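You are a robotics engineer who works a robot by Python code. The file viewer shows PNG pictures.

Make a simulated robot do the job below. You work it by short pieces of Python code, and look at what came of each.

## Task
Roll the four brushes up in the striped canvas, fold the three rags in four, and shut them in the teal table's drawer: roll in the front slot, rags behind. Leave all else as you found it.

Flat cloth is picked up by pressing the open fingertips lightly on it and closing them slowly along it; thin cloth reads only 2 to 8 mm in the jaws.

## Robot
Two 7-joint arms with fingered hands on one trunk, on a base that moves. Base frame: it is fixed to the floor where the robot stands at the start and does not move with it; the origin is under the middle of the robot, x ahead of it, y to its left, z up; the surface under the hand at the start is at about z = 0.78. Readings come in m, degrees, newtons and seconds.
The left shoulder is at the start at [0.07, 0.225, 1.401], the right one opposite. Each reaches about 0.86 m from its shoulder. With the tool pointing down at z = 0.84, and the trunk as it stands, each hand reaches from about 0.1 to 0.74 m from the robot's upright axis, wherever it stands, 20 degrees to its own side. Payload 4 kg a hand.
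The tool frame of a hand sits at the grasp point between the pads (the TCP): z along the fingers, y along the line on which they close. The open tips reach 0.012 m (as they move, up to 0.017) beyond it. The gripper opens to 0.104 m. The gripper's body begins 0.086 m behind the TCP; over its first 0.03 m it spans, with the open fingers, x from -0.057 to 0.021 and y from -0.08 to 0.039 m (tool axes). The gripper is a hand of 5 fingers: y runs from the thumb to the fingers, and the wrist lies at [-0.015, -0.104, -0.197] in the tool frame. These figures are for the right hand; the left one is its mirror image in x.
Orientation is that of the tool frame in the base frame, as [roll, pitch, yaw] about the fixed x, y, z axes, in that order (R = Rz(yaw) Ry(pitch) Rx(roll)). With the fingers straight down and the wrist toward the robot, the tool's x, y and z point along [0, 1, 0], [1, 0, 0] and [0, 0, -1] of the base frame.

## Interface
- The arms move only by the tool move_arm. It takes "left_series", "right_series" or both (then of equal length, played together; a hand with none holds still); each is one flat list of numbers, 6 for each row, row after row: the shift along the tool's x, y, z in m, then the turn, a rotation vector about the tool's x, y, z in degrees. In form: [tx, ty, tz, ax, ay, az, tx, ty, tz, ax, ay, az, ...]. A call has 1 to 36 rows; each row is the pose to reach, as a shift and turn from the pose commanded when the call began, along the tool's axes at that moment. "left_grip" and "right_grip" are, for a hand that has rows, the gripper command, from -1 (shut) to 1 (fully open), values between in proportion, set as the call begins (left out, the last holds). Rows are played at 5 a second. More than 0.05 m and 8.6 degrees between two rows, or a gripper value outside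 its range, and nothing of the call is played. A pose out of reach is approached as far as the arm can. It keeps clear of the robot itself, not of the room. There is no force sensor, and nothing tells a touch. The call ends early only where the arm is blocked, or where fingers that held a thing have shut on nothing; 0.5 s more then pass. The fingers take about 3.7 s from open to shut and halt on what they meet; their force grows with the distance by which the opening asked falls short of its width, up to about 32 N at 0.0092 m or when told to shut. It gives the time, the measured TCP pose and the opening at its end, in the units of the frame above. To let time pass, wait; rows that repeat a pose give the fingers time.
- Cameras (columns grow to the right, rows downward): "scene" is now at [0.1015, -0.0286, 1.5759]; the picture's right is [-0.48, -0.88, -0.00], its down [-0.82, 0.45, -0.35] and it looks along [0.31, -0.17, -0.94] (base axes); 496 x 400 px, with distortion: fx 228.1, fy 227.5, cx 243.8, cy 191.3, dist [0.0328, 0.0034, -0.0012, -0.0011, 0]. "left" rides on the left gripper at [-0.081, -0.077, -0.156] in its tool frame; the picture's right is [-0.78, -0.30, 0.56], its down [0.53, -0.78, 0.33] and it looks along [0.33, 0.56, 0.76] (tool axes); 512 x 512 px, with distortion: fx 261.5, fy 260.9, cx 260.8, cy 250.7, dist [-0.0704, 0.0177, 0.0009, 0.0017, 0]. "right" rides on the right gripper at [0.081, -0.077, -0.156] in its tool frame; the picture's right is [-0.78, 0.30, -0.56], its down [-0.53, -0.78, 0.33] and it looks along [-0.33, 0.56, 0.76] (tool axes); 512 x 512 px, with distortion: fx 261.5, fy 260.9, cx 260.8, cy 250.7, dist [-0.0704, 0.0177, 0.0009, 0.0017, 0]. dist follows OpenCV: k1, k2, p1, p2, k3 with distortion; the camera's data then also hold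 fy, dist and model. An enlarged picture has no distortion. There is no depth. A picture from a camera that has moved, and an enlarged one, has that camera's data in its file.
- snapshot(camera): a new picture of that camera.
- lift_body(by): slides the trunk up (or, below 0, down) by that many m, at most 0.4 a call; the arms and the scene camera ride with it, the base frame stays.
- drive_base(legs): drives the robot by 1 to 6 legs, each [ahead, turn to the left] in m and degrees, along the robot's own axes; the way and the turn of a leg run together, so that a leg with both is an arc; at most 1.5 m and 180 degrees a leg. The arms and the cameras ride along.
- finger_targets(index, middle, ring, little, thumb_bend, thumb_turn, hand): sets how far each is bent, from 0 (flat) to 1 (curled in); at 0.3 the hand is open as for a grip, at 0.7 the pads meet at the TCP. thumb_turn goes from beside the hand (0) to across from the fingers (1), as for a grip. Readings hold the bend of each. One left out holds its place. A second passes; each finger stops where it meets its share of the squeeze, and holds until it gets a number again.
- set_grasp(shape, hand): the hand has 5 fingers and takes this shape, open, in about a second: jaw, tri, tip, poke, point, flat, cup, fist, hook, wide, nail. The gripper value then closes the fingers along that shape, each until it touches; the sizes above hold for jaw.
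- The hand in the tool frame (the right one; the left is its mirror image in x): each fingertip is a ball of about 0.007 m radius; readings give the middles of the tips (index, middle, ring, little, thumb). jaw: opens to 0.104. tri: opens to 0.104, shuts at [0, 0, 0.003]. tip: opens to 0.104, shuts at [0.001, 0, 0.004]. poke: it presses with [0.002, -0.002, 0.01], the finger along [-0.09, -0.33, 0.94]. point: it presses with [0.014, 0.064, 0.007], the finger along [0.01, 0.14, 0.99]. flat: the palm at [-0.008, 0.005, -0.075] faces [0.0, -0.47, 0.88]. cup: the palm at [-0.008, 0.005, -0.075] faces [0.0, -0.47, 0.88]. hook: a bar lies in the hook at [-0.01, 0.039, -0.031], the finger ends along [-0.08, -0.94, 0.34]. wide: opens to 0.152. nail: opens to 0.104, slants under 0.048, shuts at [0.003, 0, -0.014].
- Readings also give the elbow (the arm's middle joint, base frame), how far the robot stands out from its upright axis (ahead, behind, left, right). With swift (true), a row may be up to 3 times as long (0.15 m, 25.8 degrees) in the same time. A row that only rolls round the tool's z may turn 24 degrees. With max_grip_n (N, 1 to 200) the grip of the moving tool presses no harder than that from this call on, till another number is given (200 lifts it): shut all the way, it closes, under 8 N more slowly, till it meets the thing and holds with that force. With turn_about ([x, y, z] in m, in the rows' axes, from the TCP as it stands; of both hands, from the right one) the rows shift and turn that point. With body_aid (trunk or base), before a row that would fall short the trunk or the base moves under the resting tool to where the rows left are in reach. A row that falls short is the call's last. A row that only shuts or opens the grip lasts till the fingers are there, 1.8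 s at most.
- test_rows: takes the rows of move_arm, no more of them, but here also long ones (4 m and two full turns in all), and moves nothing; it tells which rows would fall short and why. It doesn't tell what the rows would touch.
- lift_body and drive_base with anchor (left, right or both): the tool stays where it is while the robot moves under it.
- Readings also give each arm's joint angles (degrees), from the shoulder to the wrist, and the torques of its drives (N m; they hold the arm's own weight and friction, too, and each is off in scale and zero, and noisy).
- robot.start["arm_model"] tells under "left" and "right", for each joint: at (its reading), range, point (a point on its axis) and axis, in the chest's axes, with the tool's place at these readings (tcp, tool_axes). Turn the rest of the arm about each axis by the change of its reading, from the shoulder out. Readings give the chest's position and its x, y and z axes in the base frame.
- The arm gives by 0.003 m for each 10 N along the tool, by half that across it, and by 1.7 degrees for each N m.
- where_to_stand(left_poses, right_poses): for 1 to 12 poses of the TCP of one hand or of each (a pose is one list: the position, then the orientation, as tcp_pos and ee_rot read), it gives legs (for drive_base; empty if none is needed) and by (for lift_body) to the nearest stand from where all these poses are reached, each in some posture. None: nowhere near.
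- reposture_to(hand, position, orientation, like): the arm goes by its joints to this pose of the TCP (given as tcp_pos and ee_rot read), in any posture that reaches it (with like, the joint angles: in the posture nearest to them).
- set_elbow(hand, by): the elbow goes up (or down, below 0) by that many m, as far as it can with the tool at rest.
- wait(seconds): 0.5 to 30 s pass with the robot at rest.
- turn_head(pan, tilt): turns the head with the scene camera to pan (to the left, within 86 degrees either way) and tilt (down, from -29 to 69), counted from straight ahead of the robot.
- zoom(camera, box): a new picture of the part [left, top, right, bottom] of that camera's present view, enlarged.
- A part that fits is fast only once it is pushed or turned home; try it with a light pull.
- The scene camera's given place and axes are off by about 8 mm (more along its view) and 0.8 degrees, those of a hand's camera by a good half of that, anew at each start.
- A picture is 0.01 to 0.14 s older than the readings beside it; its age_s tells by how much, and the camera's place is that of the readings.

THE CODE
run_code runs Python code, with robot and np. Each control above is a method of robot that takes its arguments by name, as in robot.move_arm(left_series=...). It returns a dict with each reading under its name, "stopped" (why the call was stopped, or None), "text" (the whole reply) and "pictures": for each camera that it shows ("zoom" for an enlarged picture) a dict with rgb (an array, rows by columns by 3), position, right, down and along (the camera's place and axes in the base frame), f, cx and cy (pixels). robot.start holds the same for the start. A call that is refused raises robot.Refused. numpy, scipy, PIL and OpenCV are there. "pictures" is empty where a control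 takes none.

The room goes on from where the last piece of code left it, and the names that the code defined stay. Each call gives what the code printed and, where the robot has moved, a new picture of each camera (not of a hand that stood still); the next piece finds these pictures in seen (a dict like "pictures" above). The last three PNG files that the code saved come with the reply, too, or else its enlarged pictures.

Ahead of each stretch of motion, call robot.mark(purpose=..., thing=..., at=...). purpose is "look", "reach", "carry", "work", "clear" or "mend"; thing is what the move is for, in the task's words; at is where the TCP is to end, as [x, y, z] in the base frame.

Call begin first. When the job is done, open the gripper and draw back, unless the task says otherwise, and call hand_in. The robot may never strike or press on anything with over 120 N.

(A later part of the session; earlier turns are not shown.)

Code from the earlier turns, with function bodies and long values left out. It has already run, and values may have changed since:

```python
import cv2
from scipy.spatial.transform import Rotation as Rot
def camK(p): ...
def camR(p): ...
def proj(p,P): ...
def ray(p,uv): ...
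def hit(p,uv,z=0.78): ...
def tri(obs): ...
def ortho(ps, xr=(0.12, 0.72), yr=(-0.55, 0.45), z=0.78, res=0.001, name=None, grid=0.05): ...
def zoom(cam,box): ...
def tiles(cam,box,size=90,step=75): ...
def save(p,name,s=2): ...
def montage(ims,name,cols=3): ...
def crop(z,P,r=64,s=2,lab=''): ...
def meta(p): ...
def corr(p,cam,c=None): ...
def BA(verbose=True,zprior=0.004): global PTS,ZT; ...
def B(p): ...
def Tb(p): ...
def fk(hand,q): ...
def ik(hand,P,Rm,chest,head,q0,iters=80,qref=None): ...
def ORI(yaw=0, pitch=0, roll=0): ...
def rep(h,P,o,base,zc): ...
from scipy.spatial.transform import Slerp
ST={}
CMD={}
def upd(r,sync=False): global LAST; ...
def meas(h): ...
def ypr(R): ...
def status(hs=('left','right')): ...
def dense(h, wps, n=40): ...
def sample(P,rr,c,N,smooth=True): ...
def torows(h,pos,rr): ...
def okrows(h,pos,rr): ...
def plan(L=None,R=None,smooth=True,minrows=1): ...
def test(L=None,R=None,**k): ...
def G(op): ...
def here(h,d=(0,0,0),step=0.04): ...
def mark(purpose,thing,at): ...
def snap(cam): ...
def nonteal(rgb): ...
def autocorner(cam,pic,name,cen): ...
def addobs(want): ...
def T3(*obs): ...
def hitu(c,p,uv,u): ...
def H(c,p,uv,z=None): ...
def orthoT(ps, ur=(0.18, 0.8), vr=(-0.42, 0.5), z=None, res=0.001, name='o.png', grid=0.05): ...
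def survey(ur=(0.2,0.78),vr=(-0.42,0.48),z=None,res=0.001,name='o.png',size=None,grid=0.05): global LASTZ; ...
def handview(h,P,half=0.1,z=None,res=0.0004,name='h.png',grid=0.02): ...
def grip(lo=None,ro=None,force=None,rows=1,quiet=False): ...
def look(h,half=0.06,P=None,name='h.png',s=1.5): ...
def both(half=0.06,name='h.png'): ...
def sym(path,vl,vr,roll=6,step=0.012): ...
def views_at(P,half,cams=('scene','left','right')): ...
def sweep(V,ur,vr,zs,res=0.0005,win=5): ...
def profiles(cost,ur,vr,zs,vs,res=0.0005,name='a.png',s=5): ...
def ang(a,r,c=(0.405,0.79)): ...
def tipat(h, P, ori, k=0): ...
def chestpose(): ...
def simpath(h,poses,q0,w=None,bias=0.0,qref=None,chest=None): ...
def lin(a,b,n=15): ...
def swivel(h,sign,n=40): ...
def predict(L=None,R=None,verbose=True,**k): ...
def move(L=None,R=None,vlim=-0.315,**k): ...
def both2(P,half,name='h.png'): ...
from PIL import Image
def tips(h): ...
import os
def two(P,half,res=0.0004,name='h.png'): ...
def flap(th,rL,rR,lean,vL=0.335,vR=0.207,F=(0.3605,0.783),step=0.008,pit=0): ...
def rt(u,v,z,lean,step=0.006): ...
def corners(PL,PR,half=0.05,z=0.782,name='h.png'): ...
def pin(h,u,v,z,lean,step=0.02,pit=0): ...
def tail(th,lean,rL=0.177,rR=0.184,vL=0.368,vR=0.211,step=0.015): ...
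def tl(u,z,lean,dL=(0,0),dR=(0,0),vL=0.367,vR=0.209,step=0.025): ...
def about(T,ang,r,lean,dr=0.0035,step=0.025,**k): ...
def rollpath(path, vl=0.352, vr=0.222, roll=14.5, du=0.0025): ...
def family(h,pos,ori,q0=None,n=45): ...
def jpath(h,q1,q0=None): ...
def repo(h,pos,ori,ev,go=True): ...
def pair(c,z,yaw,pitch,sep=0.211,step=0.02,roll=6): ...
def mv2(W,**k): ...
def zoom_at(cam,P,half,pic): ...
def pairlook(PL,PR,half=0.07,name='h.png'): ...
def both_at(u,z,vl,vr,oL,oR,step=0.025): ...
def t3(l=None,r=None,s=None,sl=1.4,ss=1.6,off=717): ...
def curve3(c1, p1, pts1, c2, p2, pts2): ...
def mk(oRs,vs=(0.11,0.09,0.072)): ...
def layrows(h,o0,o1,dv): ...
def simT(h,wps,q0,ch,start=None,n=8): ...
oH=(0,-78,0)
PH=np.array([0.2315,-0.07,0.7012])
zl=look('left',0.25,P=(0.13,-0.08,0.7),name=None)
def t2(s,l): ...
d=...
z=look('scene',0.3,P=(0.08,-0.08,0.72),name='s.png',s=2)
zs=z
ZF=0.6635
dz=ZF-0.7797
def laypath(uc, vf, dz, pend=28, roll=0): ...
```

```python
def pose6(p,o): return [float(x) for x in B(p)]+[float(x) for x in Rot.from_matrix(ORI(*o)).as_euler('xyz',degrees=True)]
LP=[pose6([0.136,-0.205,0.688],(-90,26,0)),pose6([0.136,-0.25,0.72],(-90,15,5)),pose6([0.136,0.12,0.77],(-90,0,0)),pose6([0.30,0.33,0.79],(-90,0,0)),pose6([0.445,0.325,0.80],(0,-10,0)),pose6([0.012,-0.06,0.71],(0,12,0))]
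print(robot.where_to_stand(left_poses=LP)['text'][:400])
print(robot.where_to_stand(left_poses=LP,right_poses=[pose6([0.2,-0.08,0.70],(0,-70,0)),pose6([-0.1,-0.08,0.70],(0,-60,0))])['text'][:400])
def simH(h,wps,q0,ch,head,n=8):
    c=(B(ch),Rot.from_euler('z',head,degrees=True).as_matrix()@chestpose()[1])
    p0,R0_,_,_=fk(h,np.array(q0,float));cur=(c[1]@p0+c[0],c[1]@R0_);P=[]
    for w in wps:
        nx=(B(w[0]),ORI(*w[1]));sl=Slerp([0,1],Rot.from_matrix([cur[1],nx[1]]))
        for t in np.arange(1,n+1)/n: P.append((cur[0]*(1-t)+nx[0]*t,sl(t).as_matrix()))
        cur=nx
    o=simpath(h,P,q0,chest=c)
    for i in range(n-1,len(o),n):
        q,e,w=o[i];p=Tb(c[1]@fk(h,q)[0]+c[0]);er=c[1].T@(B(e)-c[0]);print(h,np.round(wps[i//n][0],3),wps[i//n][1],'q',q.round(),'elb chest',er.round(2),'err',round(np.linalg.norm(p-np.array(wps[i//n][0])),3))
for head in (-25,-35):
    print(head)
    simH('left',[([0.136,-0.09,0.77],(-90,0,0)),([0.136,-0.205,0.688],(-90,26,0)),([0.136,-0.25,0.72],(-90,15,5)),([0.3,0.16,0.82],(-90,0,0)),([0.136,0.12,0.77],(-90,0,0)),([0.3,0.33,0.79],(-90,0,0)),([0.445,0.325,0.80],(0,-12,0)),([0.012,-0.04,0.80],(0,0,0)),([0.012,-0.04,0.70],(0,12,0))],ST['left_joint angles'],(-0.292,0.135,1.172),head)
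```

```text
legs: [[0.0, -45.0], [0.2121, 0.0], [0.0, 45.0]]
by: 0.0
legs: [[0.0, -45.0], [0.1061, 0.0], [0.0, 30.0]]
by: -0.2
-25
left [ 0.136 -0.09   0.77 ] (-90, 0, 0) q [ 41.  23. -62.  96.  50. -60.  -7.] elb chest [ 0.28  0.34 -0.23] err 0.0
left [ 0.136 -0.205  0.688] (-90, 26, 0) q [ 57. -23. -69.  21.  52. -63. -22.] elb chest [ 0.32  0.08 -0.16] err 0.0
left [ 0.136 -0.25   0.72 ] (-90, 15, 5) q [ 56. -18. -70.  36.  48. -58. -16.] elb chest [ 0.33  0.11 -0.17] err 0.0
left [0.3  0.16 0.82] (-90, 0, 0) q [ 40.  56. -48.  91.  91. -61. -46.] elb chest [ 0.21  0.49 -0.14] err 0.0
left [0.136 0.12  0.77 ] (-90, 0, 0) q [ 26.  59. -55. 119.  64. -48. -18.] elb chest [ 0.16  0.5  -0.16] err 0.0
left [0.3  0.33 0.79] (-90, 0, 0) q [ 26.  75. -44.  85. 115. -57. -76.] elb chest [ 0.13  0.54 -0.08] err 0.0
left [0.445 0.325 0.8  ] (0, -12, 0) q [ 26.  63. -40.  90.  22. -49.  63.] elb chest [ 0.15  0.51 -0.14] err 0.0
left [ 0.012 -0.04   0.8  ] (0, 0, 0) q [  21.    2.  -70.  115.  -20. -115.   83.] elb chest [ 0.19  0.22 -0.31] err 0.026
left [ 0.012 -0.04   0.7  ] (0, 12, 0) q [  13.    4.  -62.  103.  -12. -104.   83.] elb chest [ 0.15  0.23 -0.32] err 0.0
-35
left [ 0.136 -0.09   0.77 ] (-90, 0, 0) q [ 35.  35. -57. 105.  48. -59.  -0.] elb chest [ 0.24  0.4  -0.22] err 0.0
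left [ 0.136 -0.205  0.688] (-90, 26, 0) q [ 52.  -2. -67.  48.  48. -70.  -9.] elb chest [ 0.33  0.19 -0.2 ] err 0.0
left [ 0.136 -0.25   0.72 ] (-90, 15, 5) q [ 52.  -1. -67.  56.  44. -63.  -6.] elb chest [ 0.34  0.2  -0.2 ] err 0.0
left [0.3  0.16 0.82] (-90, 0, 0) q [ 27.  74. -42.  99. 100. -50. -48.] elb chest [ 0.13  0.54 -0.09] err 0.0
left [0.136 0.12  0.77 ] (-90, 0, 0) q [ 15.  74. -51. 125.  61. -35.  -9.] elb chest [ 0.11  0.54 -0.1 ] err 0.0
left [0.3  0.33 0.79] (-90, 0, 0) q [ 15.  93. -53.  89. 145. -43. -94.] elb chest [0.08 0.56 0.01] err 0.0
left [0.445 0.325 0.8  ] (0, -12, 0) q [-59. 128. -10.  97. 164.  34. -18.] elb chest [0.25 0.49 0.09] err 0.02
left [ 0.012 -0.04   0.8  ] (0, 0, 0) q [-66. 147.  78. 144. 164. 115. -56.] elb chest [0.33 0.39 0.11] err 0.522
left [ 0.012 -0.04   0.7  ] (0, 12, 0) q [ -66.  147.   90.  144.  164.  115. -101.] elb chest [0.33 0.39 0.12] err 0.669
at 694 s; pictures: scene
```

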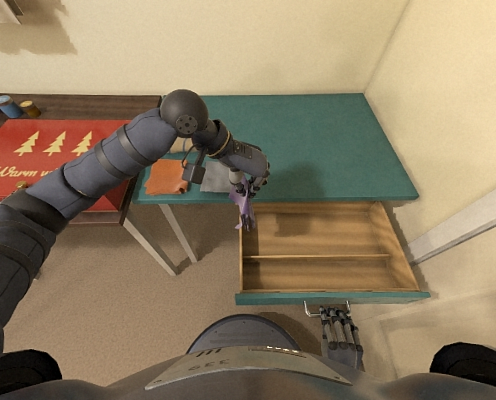

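```python
mark('clear','drawer handle',(-0.125,-0.07,0.705))
PR=Tb(CMD['right'][0])
move(R=[(PR+[0.003,0,0],oH,0.002)],ro=0.028,minrows=6,quiet=True)
print(ST['right_opening'])
move(R=[(PR+[-0.04,0,0.004],oH,0.012)],quiet=True)
mark('carry','purple rag',(0.136,-0.20,0.688))
r=upd(robot.drive_base(legs=[[0,-30]]),True);print(r['stopped']);status()
p=snap('scene');save(p,'s.png',2)
for vf,pe,ro in ((-0.24,26,0),):
    A,X=laypath(0.138,vf,dz,pe,ro);pre=[([0.138,A[0][0][1],0.85],(-90,0,0),0.03)]
    print(vf,test(pre+A+X[:3],None)['text'][:0])
```

```text
0.0264
None
left tcp [ 0.0662 -0.0893  0.9338] ypr [-119.9    0.     0. ] err mm [0. 0. 0.] open 0.0 q [ 56.  26. -56. 112.  77. -80. -17.] elb [0.17 0.28 1.01]
right tcp [-0.2505 -0.1269  0.7052] ypr [-30.6 -78.    0.5] err mm [0. 0. 0.] open 0.0264 q [-45.  12. -19.  72.  18.  92. -14.] elb [-0.57 -0.04  0.93]
t 699.5 stopped None chest [-0.2924  0.1356  1.1715]
rows 23 every row is in reach
left fingertips at the last pose, as now bent (base frame): [[0.09, -0.265, 0.692], [0.106, -0.266, 0.693], [0.121, -0.27, 0.699], [0.128, -0.317, 0.698], [0.097, -0.252, 0.697]]
-0.24
at 701 s; pictures: scene, right, left, s.png
```

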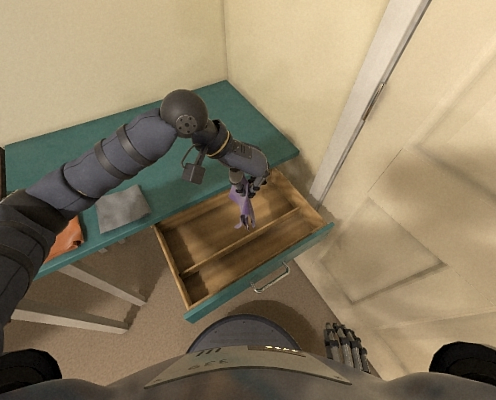

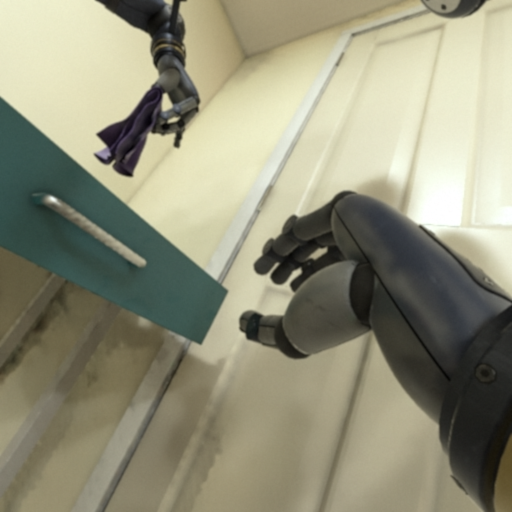

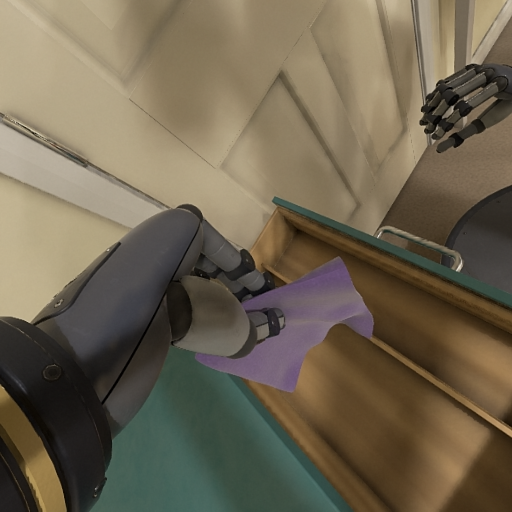

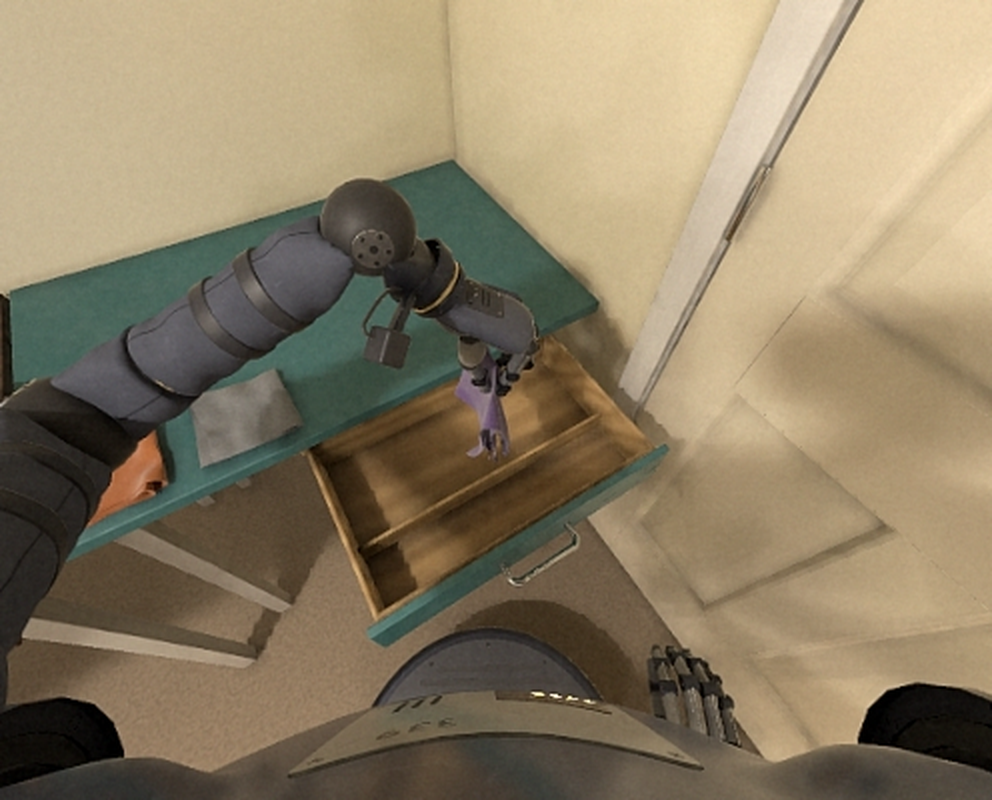

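```python
P=(0.12,-0.08,0.6635)
zs=look('scene',0.27,P=P,name=None);zl=look('left',0.22,P=(0.12,-0.05,0.6635),name=None)
orthoT([('scene',zs)],(-0.06,0.26),(-0.34,0.18),0.6635,0.0006,'a.png',0.02);orthoT([('left',zl)],(-0.06,0.26),(-0.34,0.18),0.6635,0.0006,'b.png',0.02)
ims=[np.array(Image.open(n).convert('RGB')) for n in('a.png','b.png')];os.remove('a.png');os.remove('b.png');montage(ims,'o.png',1)
V=[('scene',zs),('left',zl)];zz=np.arange(0.65,0.68,0.001)
Z,C,cost=sweep(V,(0.08,0.16),(-0.05,0.08),zz,0.0008,10);print(dict(zip(zz.round(3).tolist(),cost.mean((1,2)).round(2).tolist())))
```

```text
{0.65: 0.27000001072883606, 0.651: 0.2800000011920929, 0.652: 0.28999999165534973, 0.653: 0.3100000023841858, 0.654: 0.3199999928474426, 0.655: 0.33000001311302185, 0.656: 0.3499999940395355, 0.657: 0.3700000047683716, 0.658: 0.38999998569488525, 0.659: 0.41999998688697815, 0.66: 0.4399999976158142, 0.661: 0.47999998927116394, 0.662: 0.5099999904632568, 0.663: 0.5299999713897705, 0.664: 0.550000011920929, 0.665: 0.5600000023841858, 0.666: 0.5799999833106995, 0.667: 0.5899999737739563, 0.668: 0.6000000238418579, 0.669: 0.6000000238418579, 0.67: 0.6100000143051147, 0.671: 0.6200000047683716, 0.672: 0.6200000047683716, 0.673: 0.6299999952316284, 0.674: 0.6299999952316284, 0.675: 0.6299999952316284, 0.676: 0.6299999952316284, 0.677: 0.6200000047683716, 0.678: 0.6200000047683716, 0.679: 0.6200000047683716, 0.68: 0.6100000143051147}
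at 701 s; pictures: o.png
```

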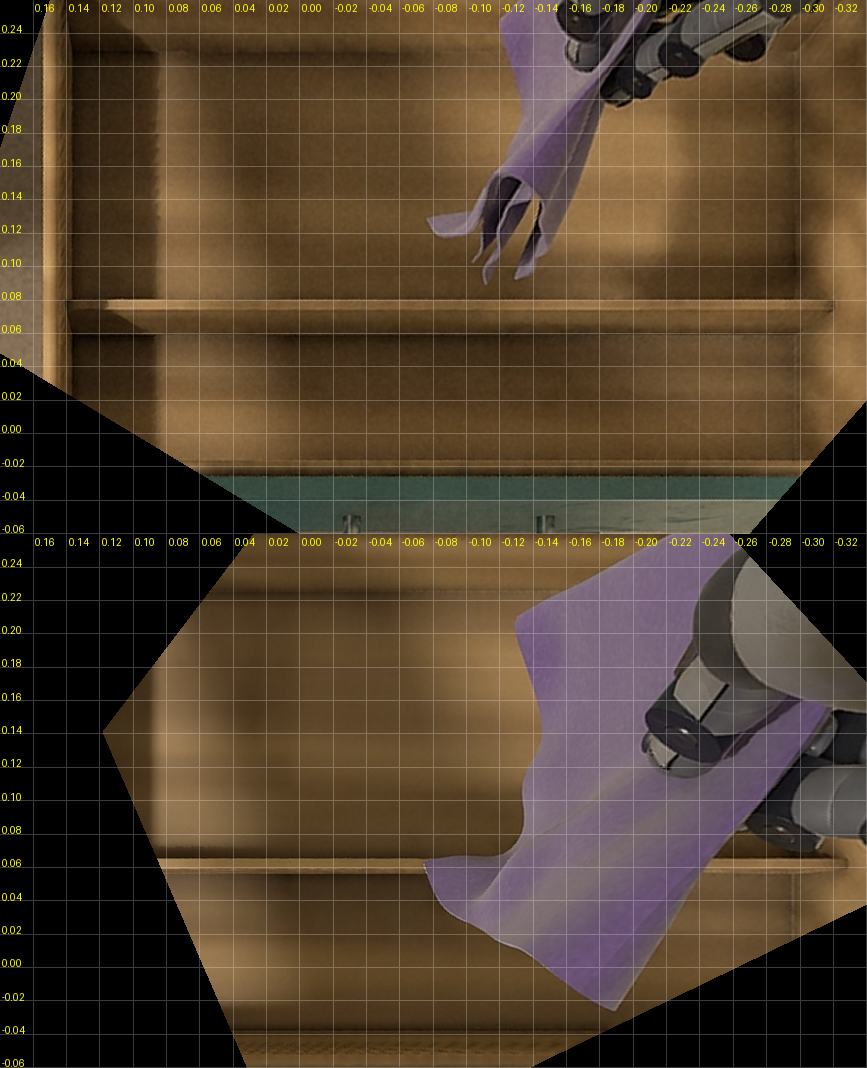

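```python
ZF=0.667;dz=ZF-0.7797;uc=0.14
A,X=laypath(uc,-0.228,dz,27,0)
pre=[([0.125,-0.092,0.885],(-98,0,0),0.025),([uc,-0.095,0.83],(-90,0,0),0.022),([uc,-0.092,0.795],(-90,0,0),0.015)]
test(pre+A,None)
move(L=pre)
PL=Tb(CMD['left'][0])
a=look('left',0.15,P=PL-[0,0,0.05],name=None);b=look('scene',0.15,P=PL-[0,0,0.05],name=None)
montage([cv2.resize(a['rgb'],(700,700),interpolation=cv2.INTER_CUBIC),cv2.resize(b['rgb'],(868,700),interpolation=cv2.INTER_CUBIC)],'h.png',2)
```

```text
rows 18 every row is in reach
left fingertips at the last pose, as now bent (base frame): [[0.1, -0.214, 0.687], [0.116, -0.214, 0.687], [0.132, -0.218, 0.692], [0.14, -0.264, 0.683], [0.107, -0.202, 0.694]]
left tcp [ 0.1398 -0.0921  0.7951] ypr [-90.2  -0.1   0.1] err mm [-0.2 -0.1  0.1] open 0.0 q [ 41.  30. -59. 103.  51. -62.  -2.] elb [0.13 0.32 0.96]
t 703.6 stopped None chest [-0.2926  0.1352  1.1715]
at 704 s; pictures: scene, left, h.png
```

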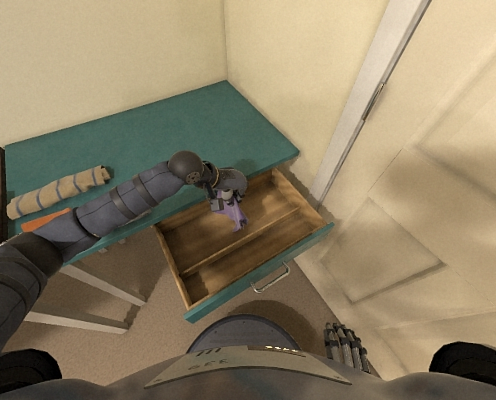

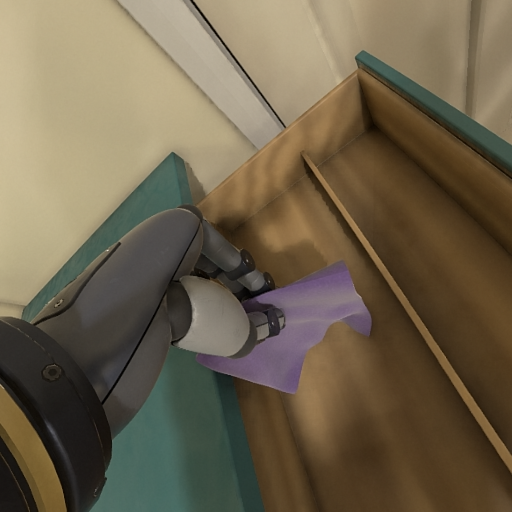

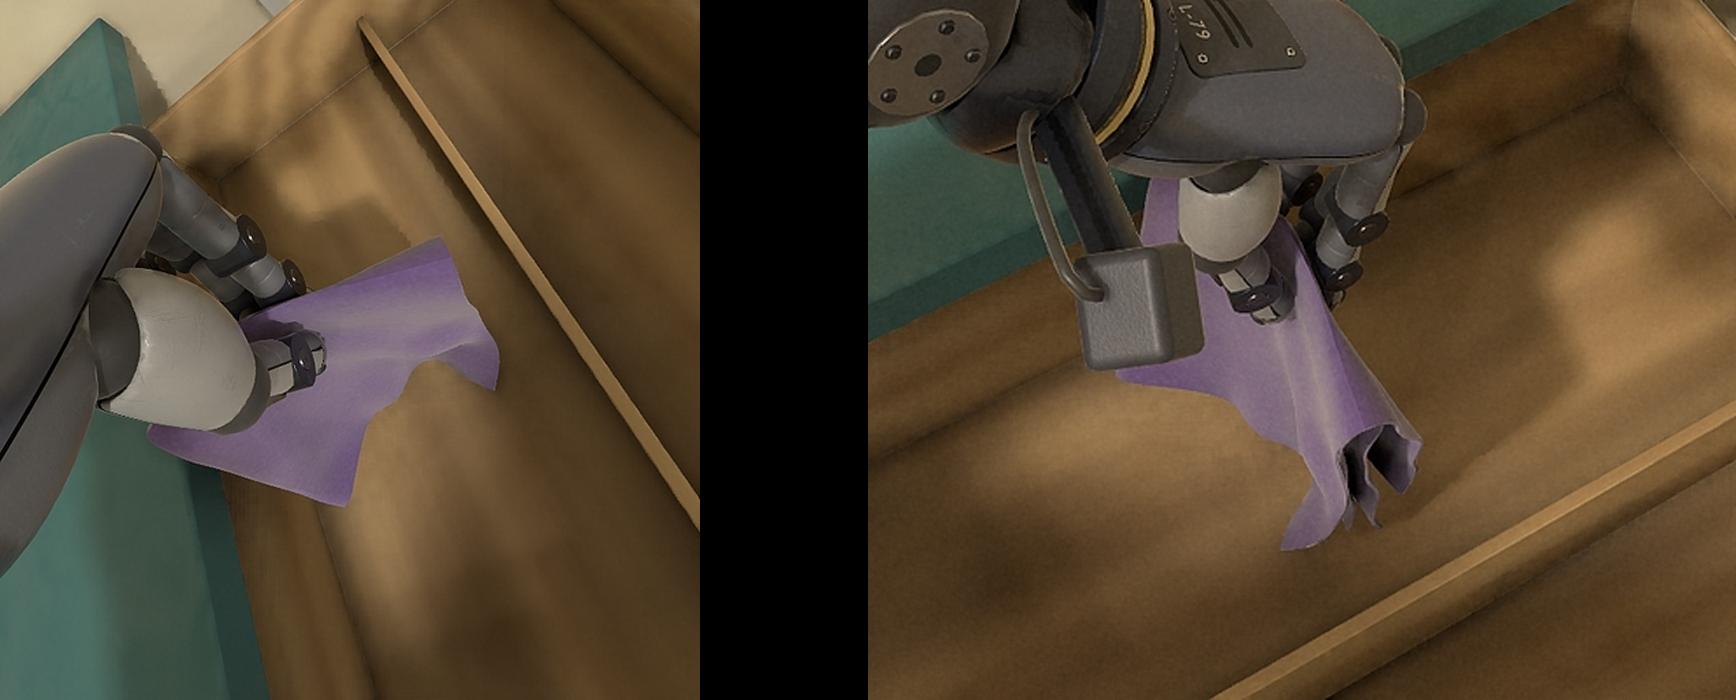

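```python
X_,e=T3(('left',a,np.array((220,178))/(700/512)),('scene',b,np.array((1622-868,88))/(868/496)));print(X_,e)
print(T3(('left',a,np.array((346,507))/(700/512)),('scene',b,np.array((1117-868,379))/(868/496))),T3(('left',a,np.array((495,391))/(700/512)),('scene',b,np.array((1281-868,550))/(868/496))))
if abs(X_[2]-ZF)<0.008:
    move(L=A,quiet=True)
    print(tips('left').round(4))
    P=(uc,-0.16,0.675)
    a=look('left',0.12,P=P,name=None);b=look('scene',0.14,P=P,name=None)
    montage([cv2.resize(a['rgb'],(700,700),interpolation=cv2.INTER_CUBIC),cv2.resize(b['rgb'],(868,700),interpolation=cv2.INTER_CUBIC)],'h.png',2)
```

```text
[ 0.2205 -0.2921  0.6688] [0.0018, 0.0018]
(array([ 0.1901, -0.0377,  0.6989]), [0.0004, 0.0004]) (array([ 0.1034, -0.0582,  0.6871]), [0.0001, 0.0001])
[[ 0.1355 -0.1931  0.6858]
 [ 0.1512 -0.1919  0.6865]
 [ 0.1665 -0.1922  0.6915]
 [ 0.1823 -0.2367  0.6828]
 [ 0.1405 -0.1805  0.6929]]
at 707 s; pictures: scene, left, h.png
```

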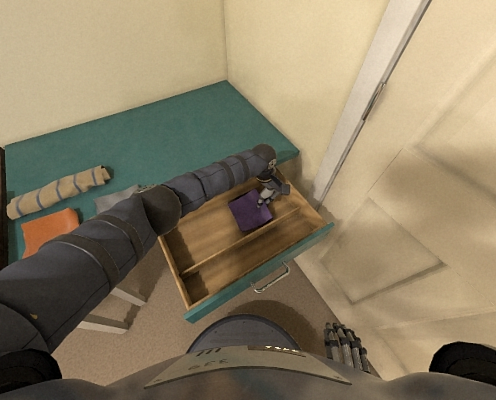

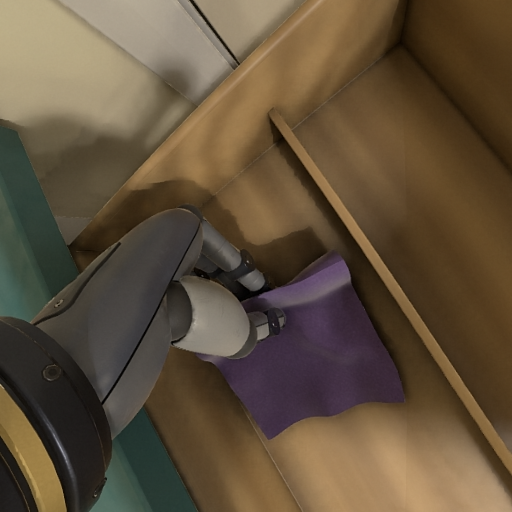

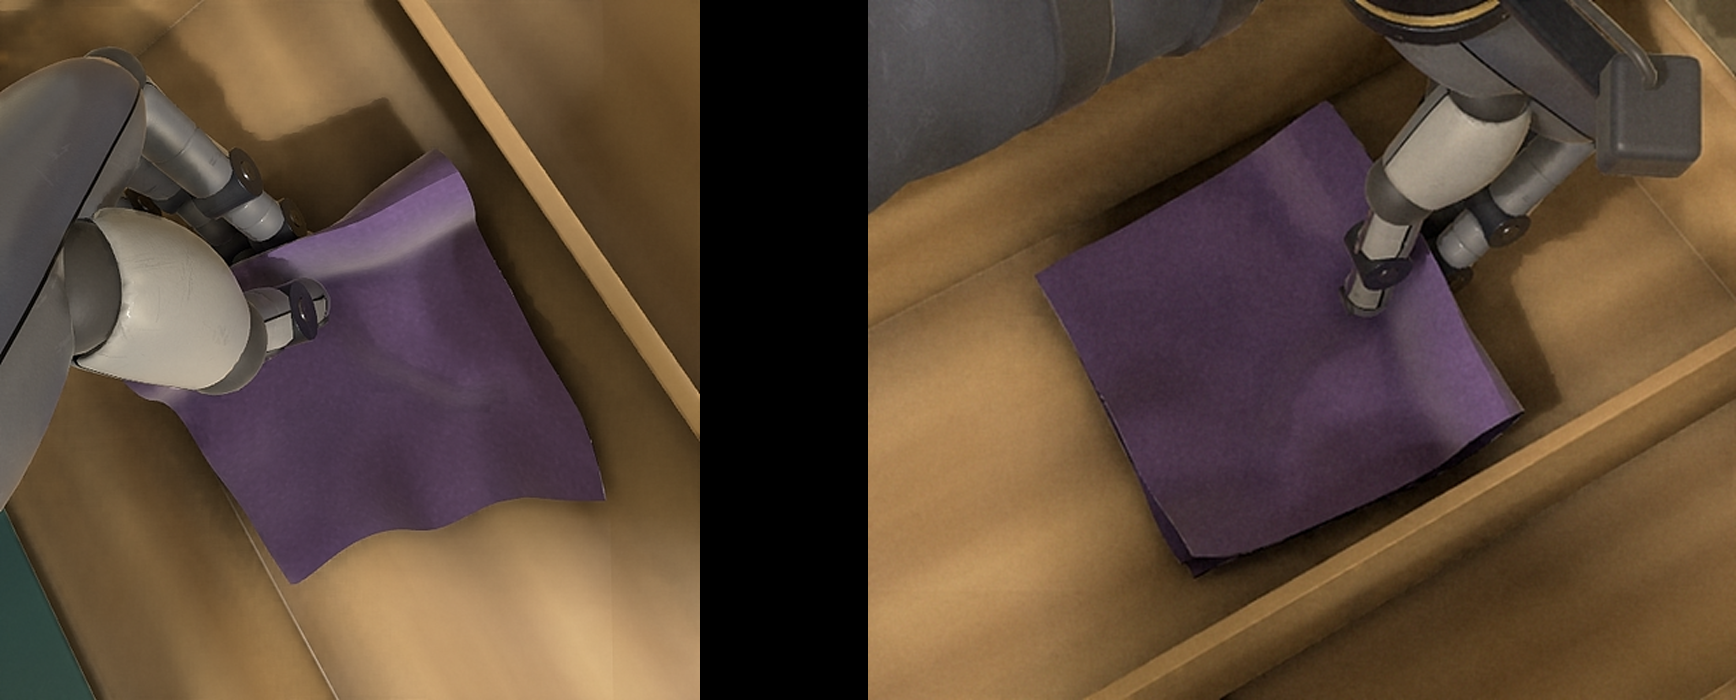

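```python
z0=0.804+dz
X=[([uc,-0.198,z0+0.001],(-90,26,0),0.003),([uc,-0.208,z0+0.003],(-90,22,0),0.005),([uc,-0.233,z0+0.007],(-90,12,0),0.009),([uc,-0.237,z0+0.028],(-90,9,0),0.012),([uc,-0.225,z0+0.085],(-90,3,0),0.022)]
mark('clear','purple rag',X[-1][0])
move(L=X,lo=0.026)
P=(uc,-0.16,0.675)
a=look('left',0.12,P=P,name=None);b=look('scene',0.14,P=P,name=None)
montage([cv2.resize(a['rgb'],(700,700),interpolation=cv2.INTER_CUBIC),cv2.resize(b['rgb'],(868,700),interpolation=cv2.INTER_CUBIC)],'h.png',2)
orthoT([('scene',b)],(0.04,0.26),(-0.31,-0.03),0.68,0.0004,'o.png',0.02)
```

```text
left tcp [ 0.1399 -0.2248  0.7765] ypr [-90.1   3.    0.1] err mm [-0.1  0.2  0.2] open 0.027 q [ 61.   9. -81.  72.  60. -51.   3.] elb [0.15 0.18 1.02]
t 709.3 stopped None chest [-0.2927  0.1352  1.1717]
at 709 s; pictures: scene, left, h.png, o.png
```

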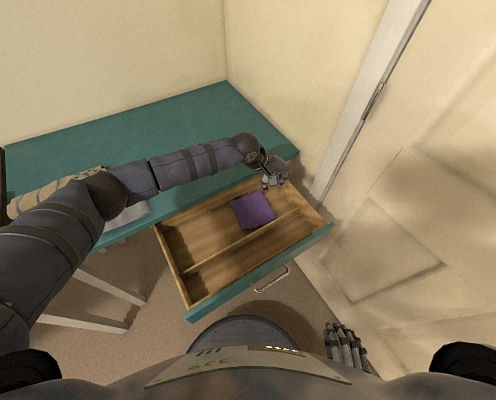

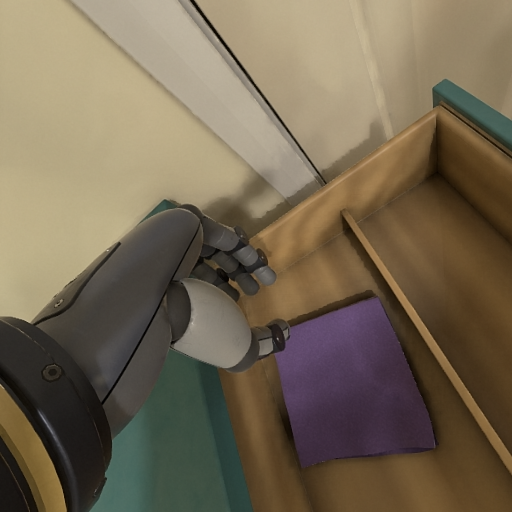

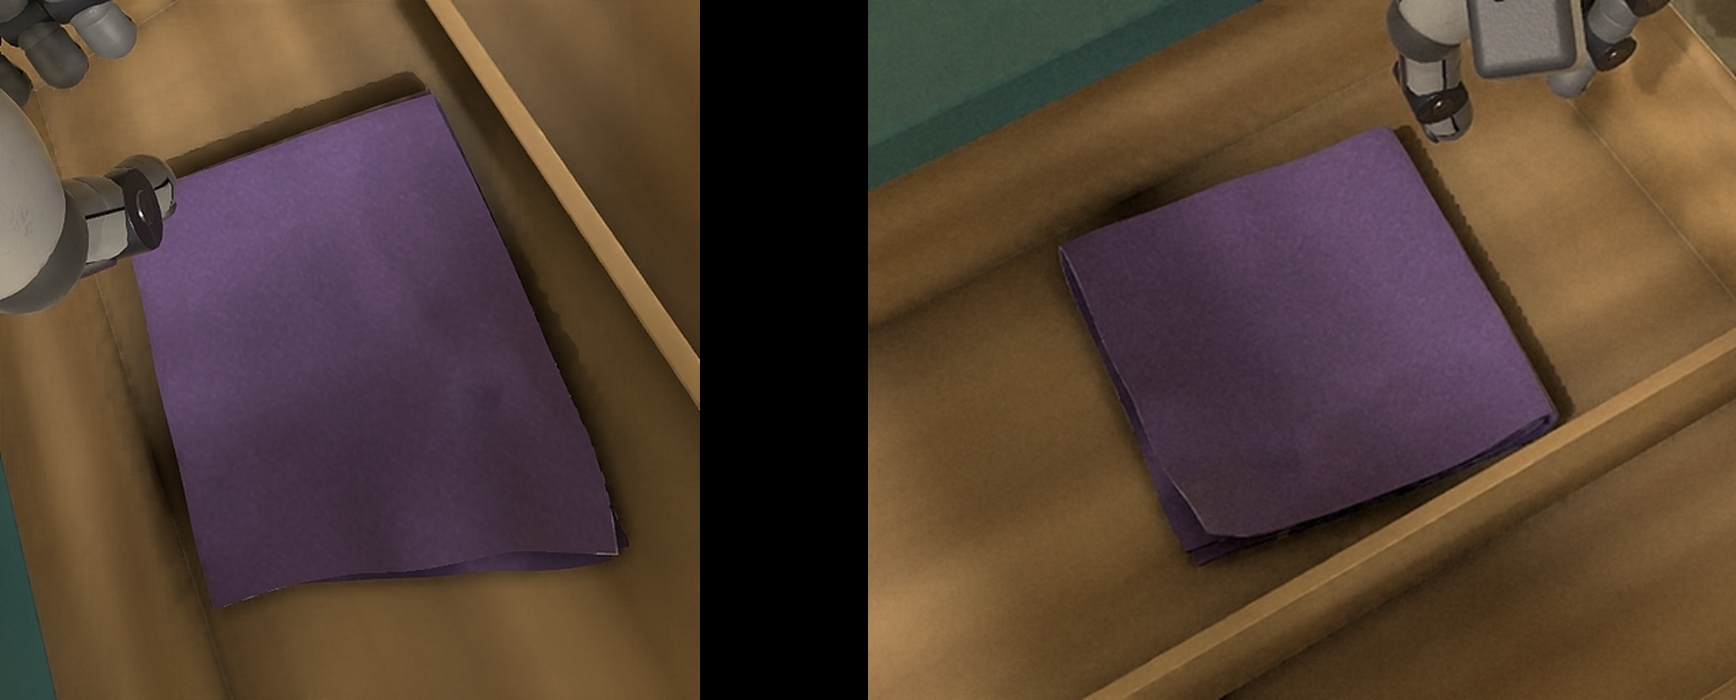

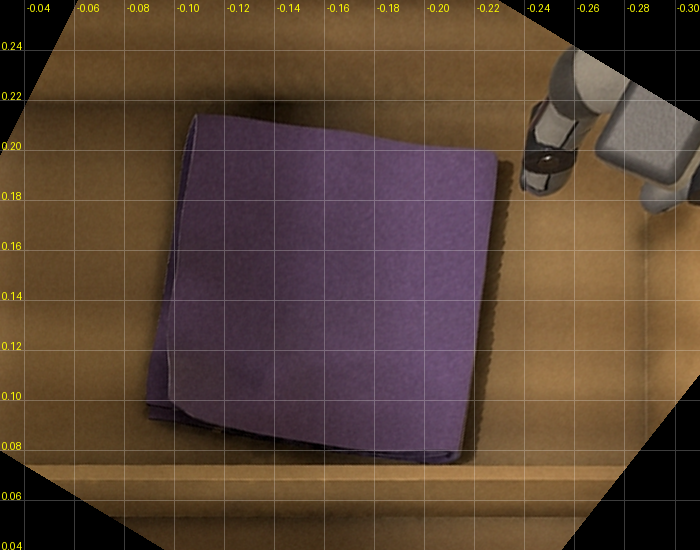

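```python
oS=(-90,5,0)
Lp=[([0.15,-0.17,0.845],(-90,2,0),0.03),([0.25,0.03,0.875],(-90,3,0),0.04),([0.295,0.135,0.855],oS,0.03),([0.298,0.142,0.835],oS,0.015)]
test(Lp+[([0.298,0.142,0.792],oS,0.02)],None);predict(Lp,None,True)
mark('reach','grey rag',(0.298,0.142,0.792))
move(L=Lp,lo=0.038)
print(tips('left').round(4))
handview('left',(0.30,0.175,0.788),0.10,res=0.0003)
look('scene',0.12,P=(0.30,0.175,0.788),name='s.png')
```

```text
rows 18 every row is in reach
left fingertips at the last pose, as now bent (base frame): [[0.309, 0.071, 0.787], [0.325, 0.068, 0.787], [0.342, 0.065, 0.791], [0.356, 0.058, 0.804], [0.321, 0.11, 0.792]]
left end q [ 57.  66. -71.  97.  95. -54. -38.] elbow end [0.14 0.48 1.1 ] v range [0.184 0.483] zmin 1.021 wrist v min -0.125 wrist zmin 0.991
left tcp [0.2978 0.1417 0.8361] ypr [-90.1   5.   -0.2] err mm [-0.2 -0.3  1.1] open 0.0381 q [ 56.  66. -69.  96.  95. -55. -38.] elb [0.14 0.48 1.09]
t 713.3 stopped None chest [-0.2926  0.1354  1.1713]
[[0.2924 0.1162 0.8296]
 [0.3082 0.1167 0.8296]
 [0.326  0.1152 0.8342]
 [0.34   0.1128 0.8458]
 [0.2984 0.1691 0.8355]]
at 713 s; pictures: scene, left, h.png, s.png
```

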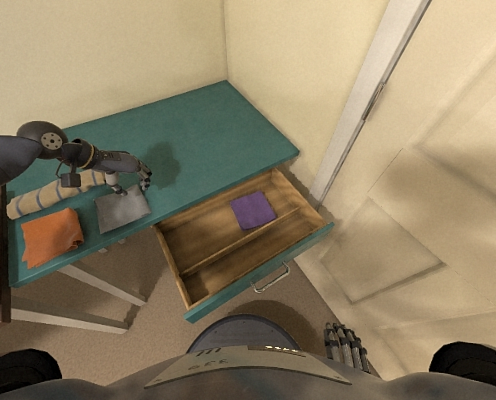

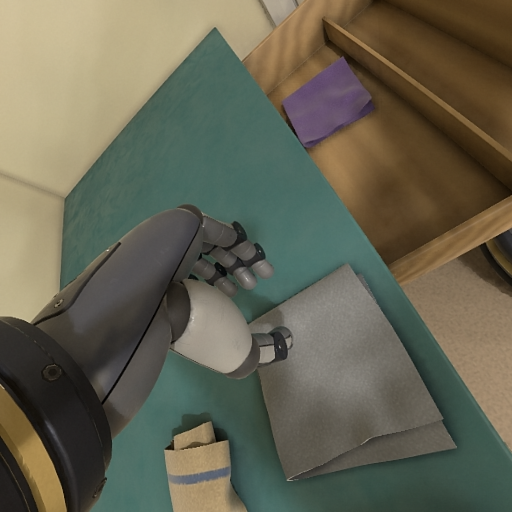

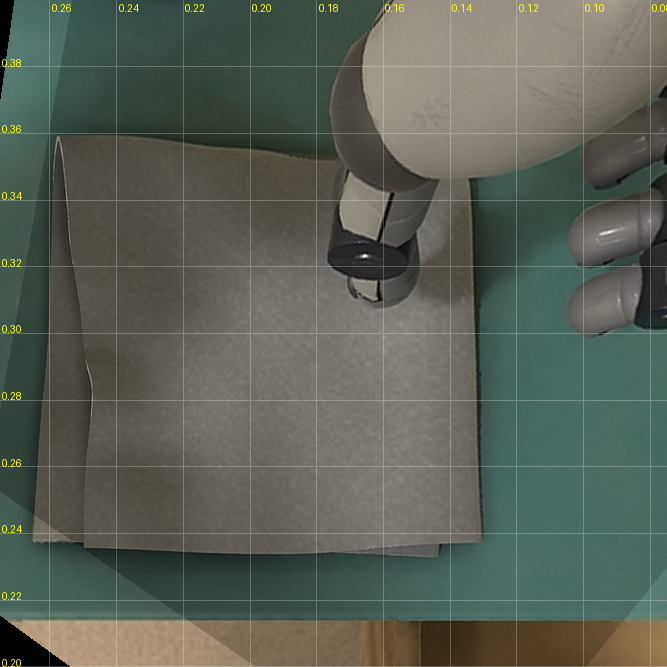

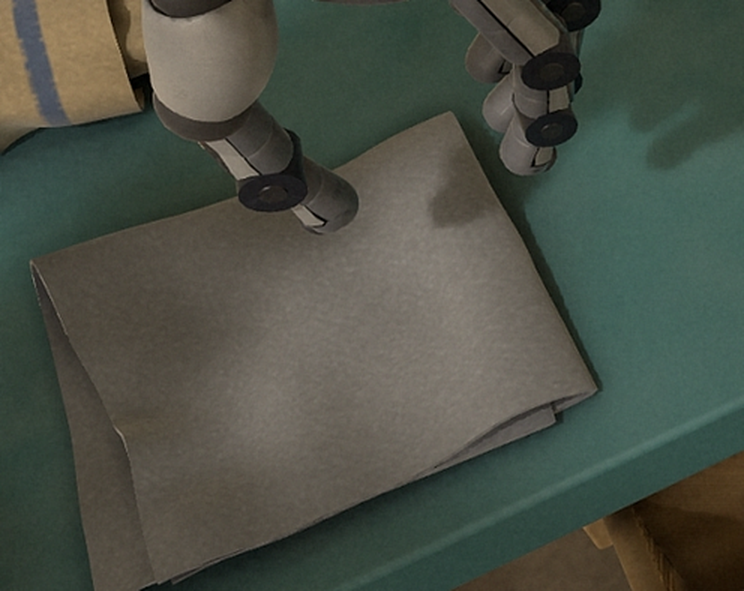

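```python
move(L=[([0.2955,0.1455,0.808],oS,0.015),([0.2955,0.1455,0.7922],oS,0.005)])
print(tips('left').round(4))
P=(0.295,0.15,0.79)
a=look('left',0.07,P=P,name=None);b=look('scene',0.07,P=P,name=None)
montage([cv2.resize(a['rgb'],(700,700),interpolation=cv2.INTER_CUBIC),cv2.resize(b['rgb'],(868,700),interpolation=cv2.INTER_CUBIC)],'h.png',2)
```

```text
left tcp [0.2959 0.1448 0.794 ] ypr [-90.1   4.9  -0.2] err mm [ 0.4 -0.7  1.8] open 0.0381 q [ 52.  64. -70.  94.  94. -50. -41.] elb [0.14 0.48 1.08]
t 714.7 stopped None chest [-0.2928  0.1354  1.1714]
[[0.289  0.121  0.7881]
 [0.3064 0.1198 0.7875]
 [0.3242 0.1183 0.7921]
 [0.3381 0.1159 0.8037]
 [0.2966 0.1722 0.7933]]
at 715 s; pictures: scene, left, h.png
```

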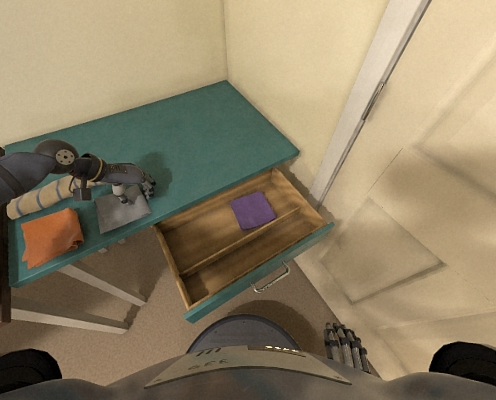

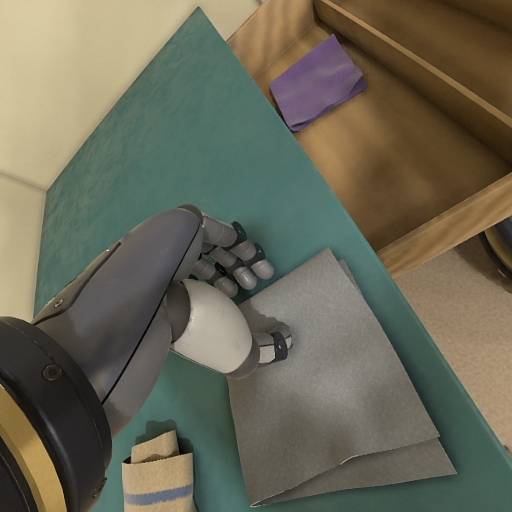

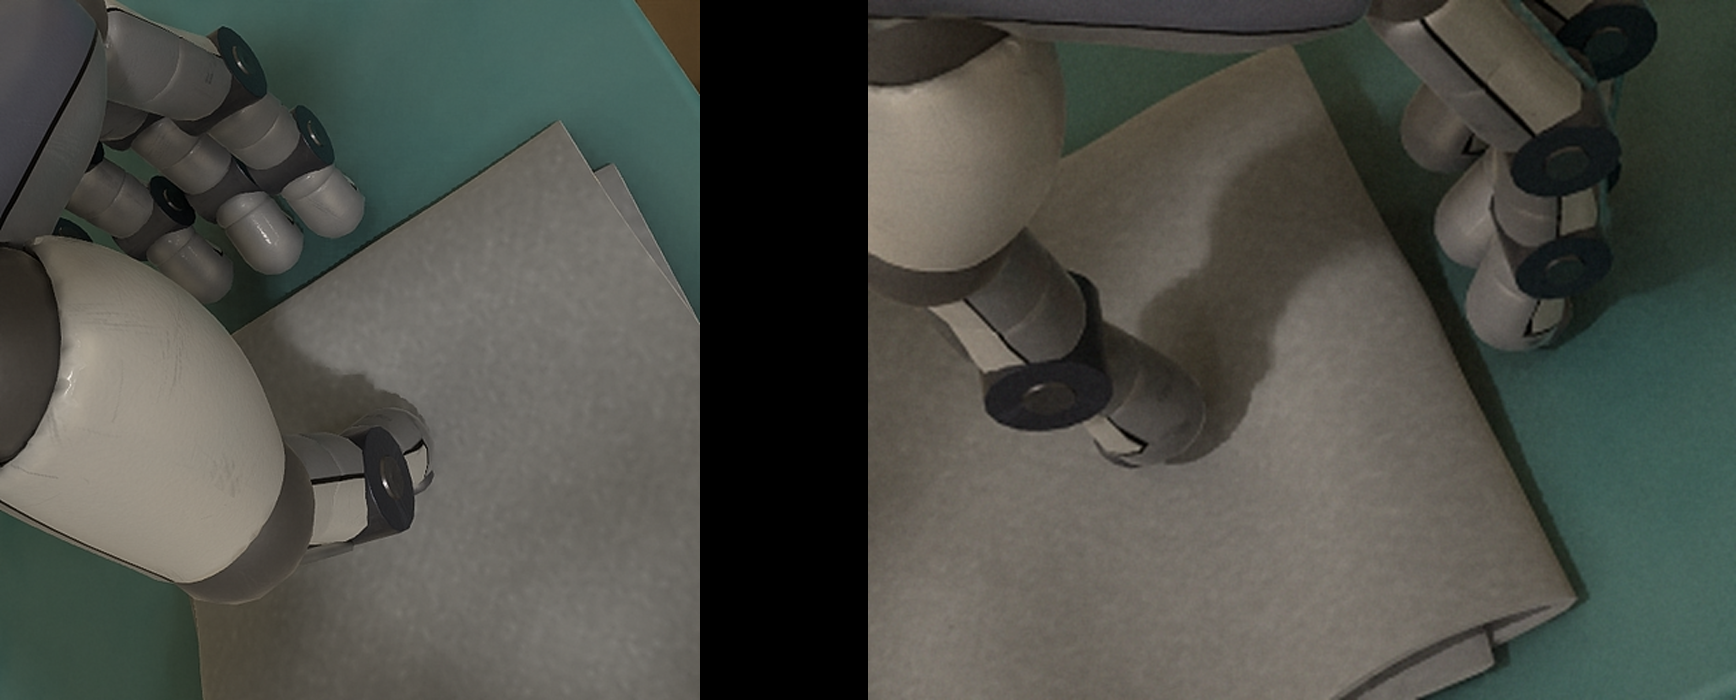

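```python
move(L=[([0.2955,0.148,0.7912],(-90,3.5,0),0.003),([0.2955,0.1635,0.7915],(-90,9,0),0.003)],lo=0,force=12,minrows=7,quiet=True)
grip(0,None,12,rows=2)
a=look('left',0.08,P=P,name=None);b=look('scene',0.08,P=(0.295,0.17,0.79),name=None)
montage([cv2.resize(a['rgb'],(700,700),interpolation=cv2.INTER_CUBIC),cv2.resize(b['rgb'],(868,700),interpolation=cv2.INTER_CUBIC)],'h.png',2)
```

```text
left open 0.0 err [ 0.5 -0.3  3.6] tips [[-5.6, 2.5, 4.3], [11.6, 2.3, 5.4], [26.9, 0.2, -0.2], [43.1, 0.8, -11.2], [-0.8, -10.4, 4.9]] t 717.7
at 718 s; pictures: scene, left, h.png
```

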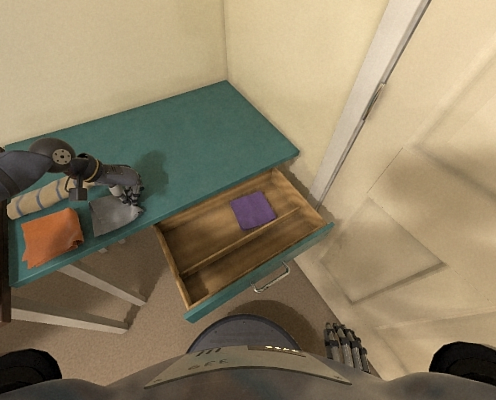

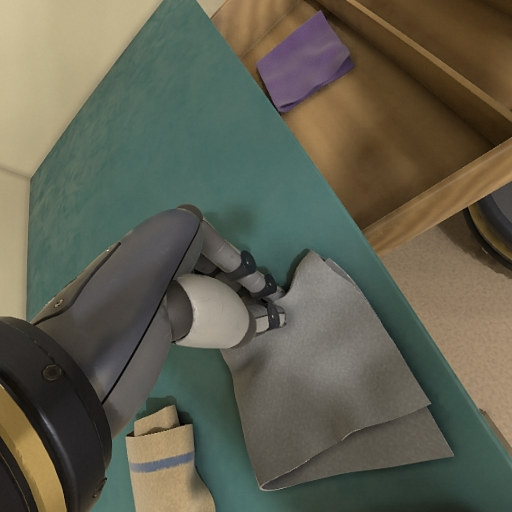

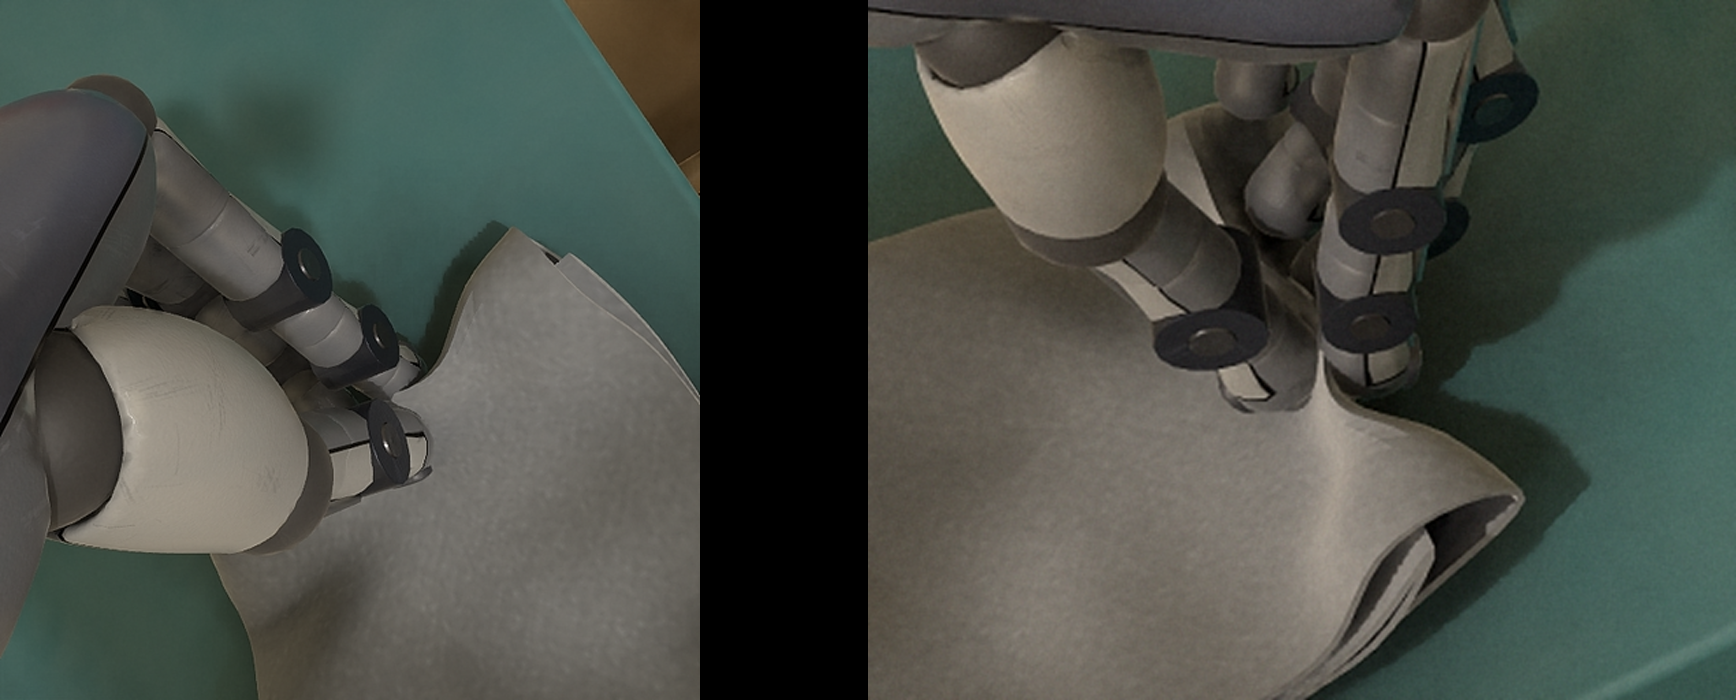

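```python
handview('left',(0.30,0.21,0.788),0.10,res=0.0003)
b=look('scene',0.10,P=(0.29,0.21,0.79),name='s.png',s=2)
```

```text
at 718 s; pictures: h.png, s.png
```

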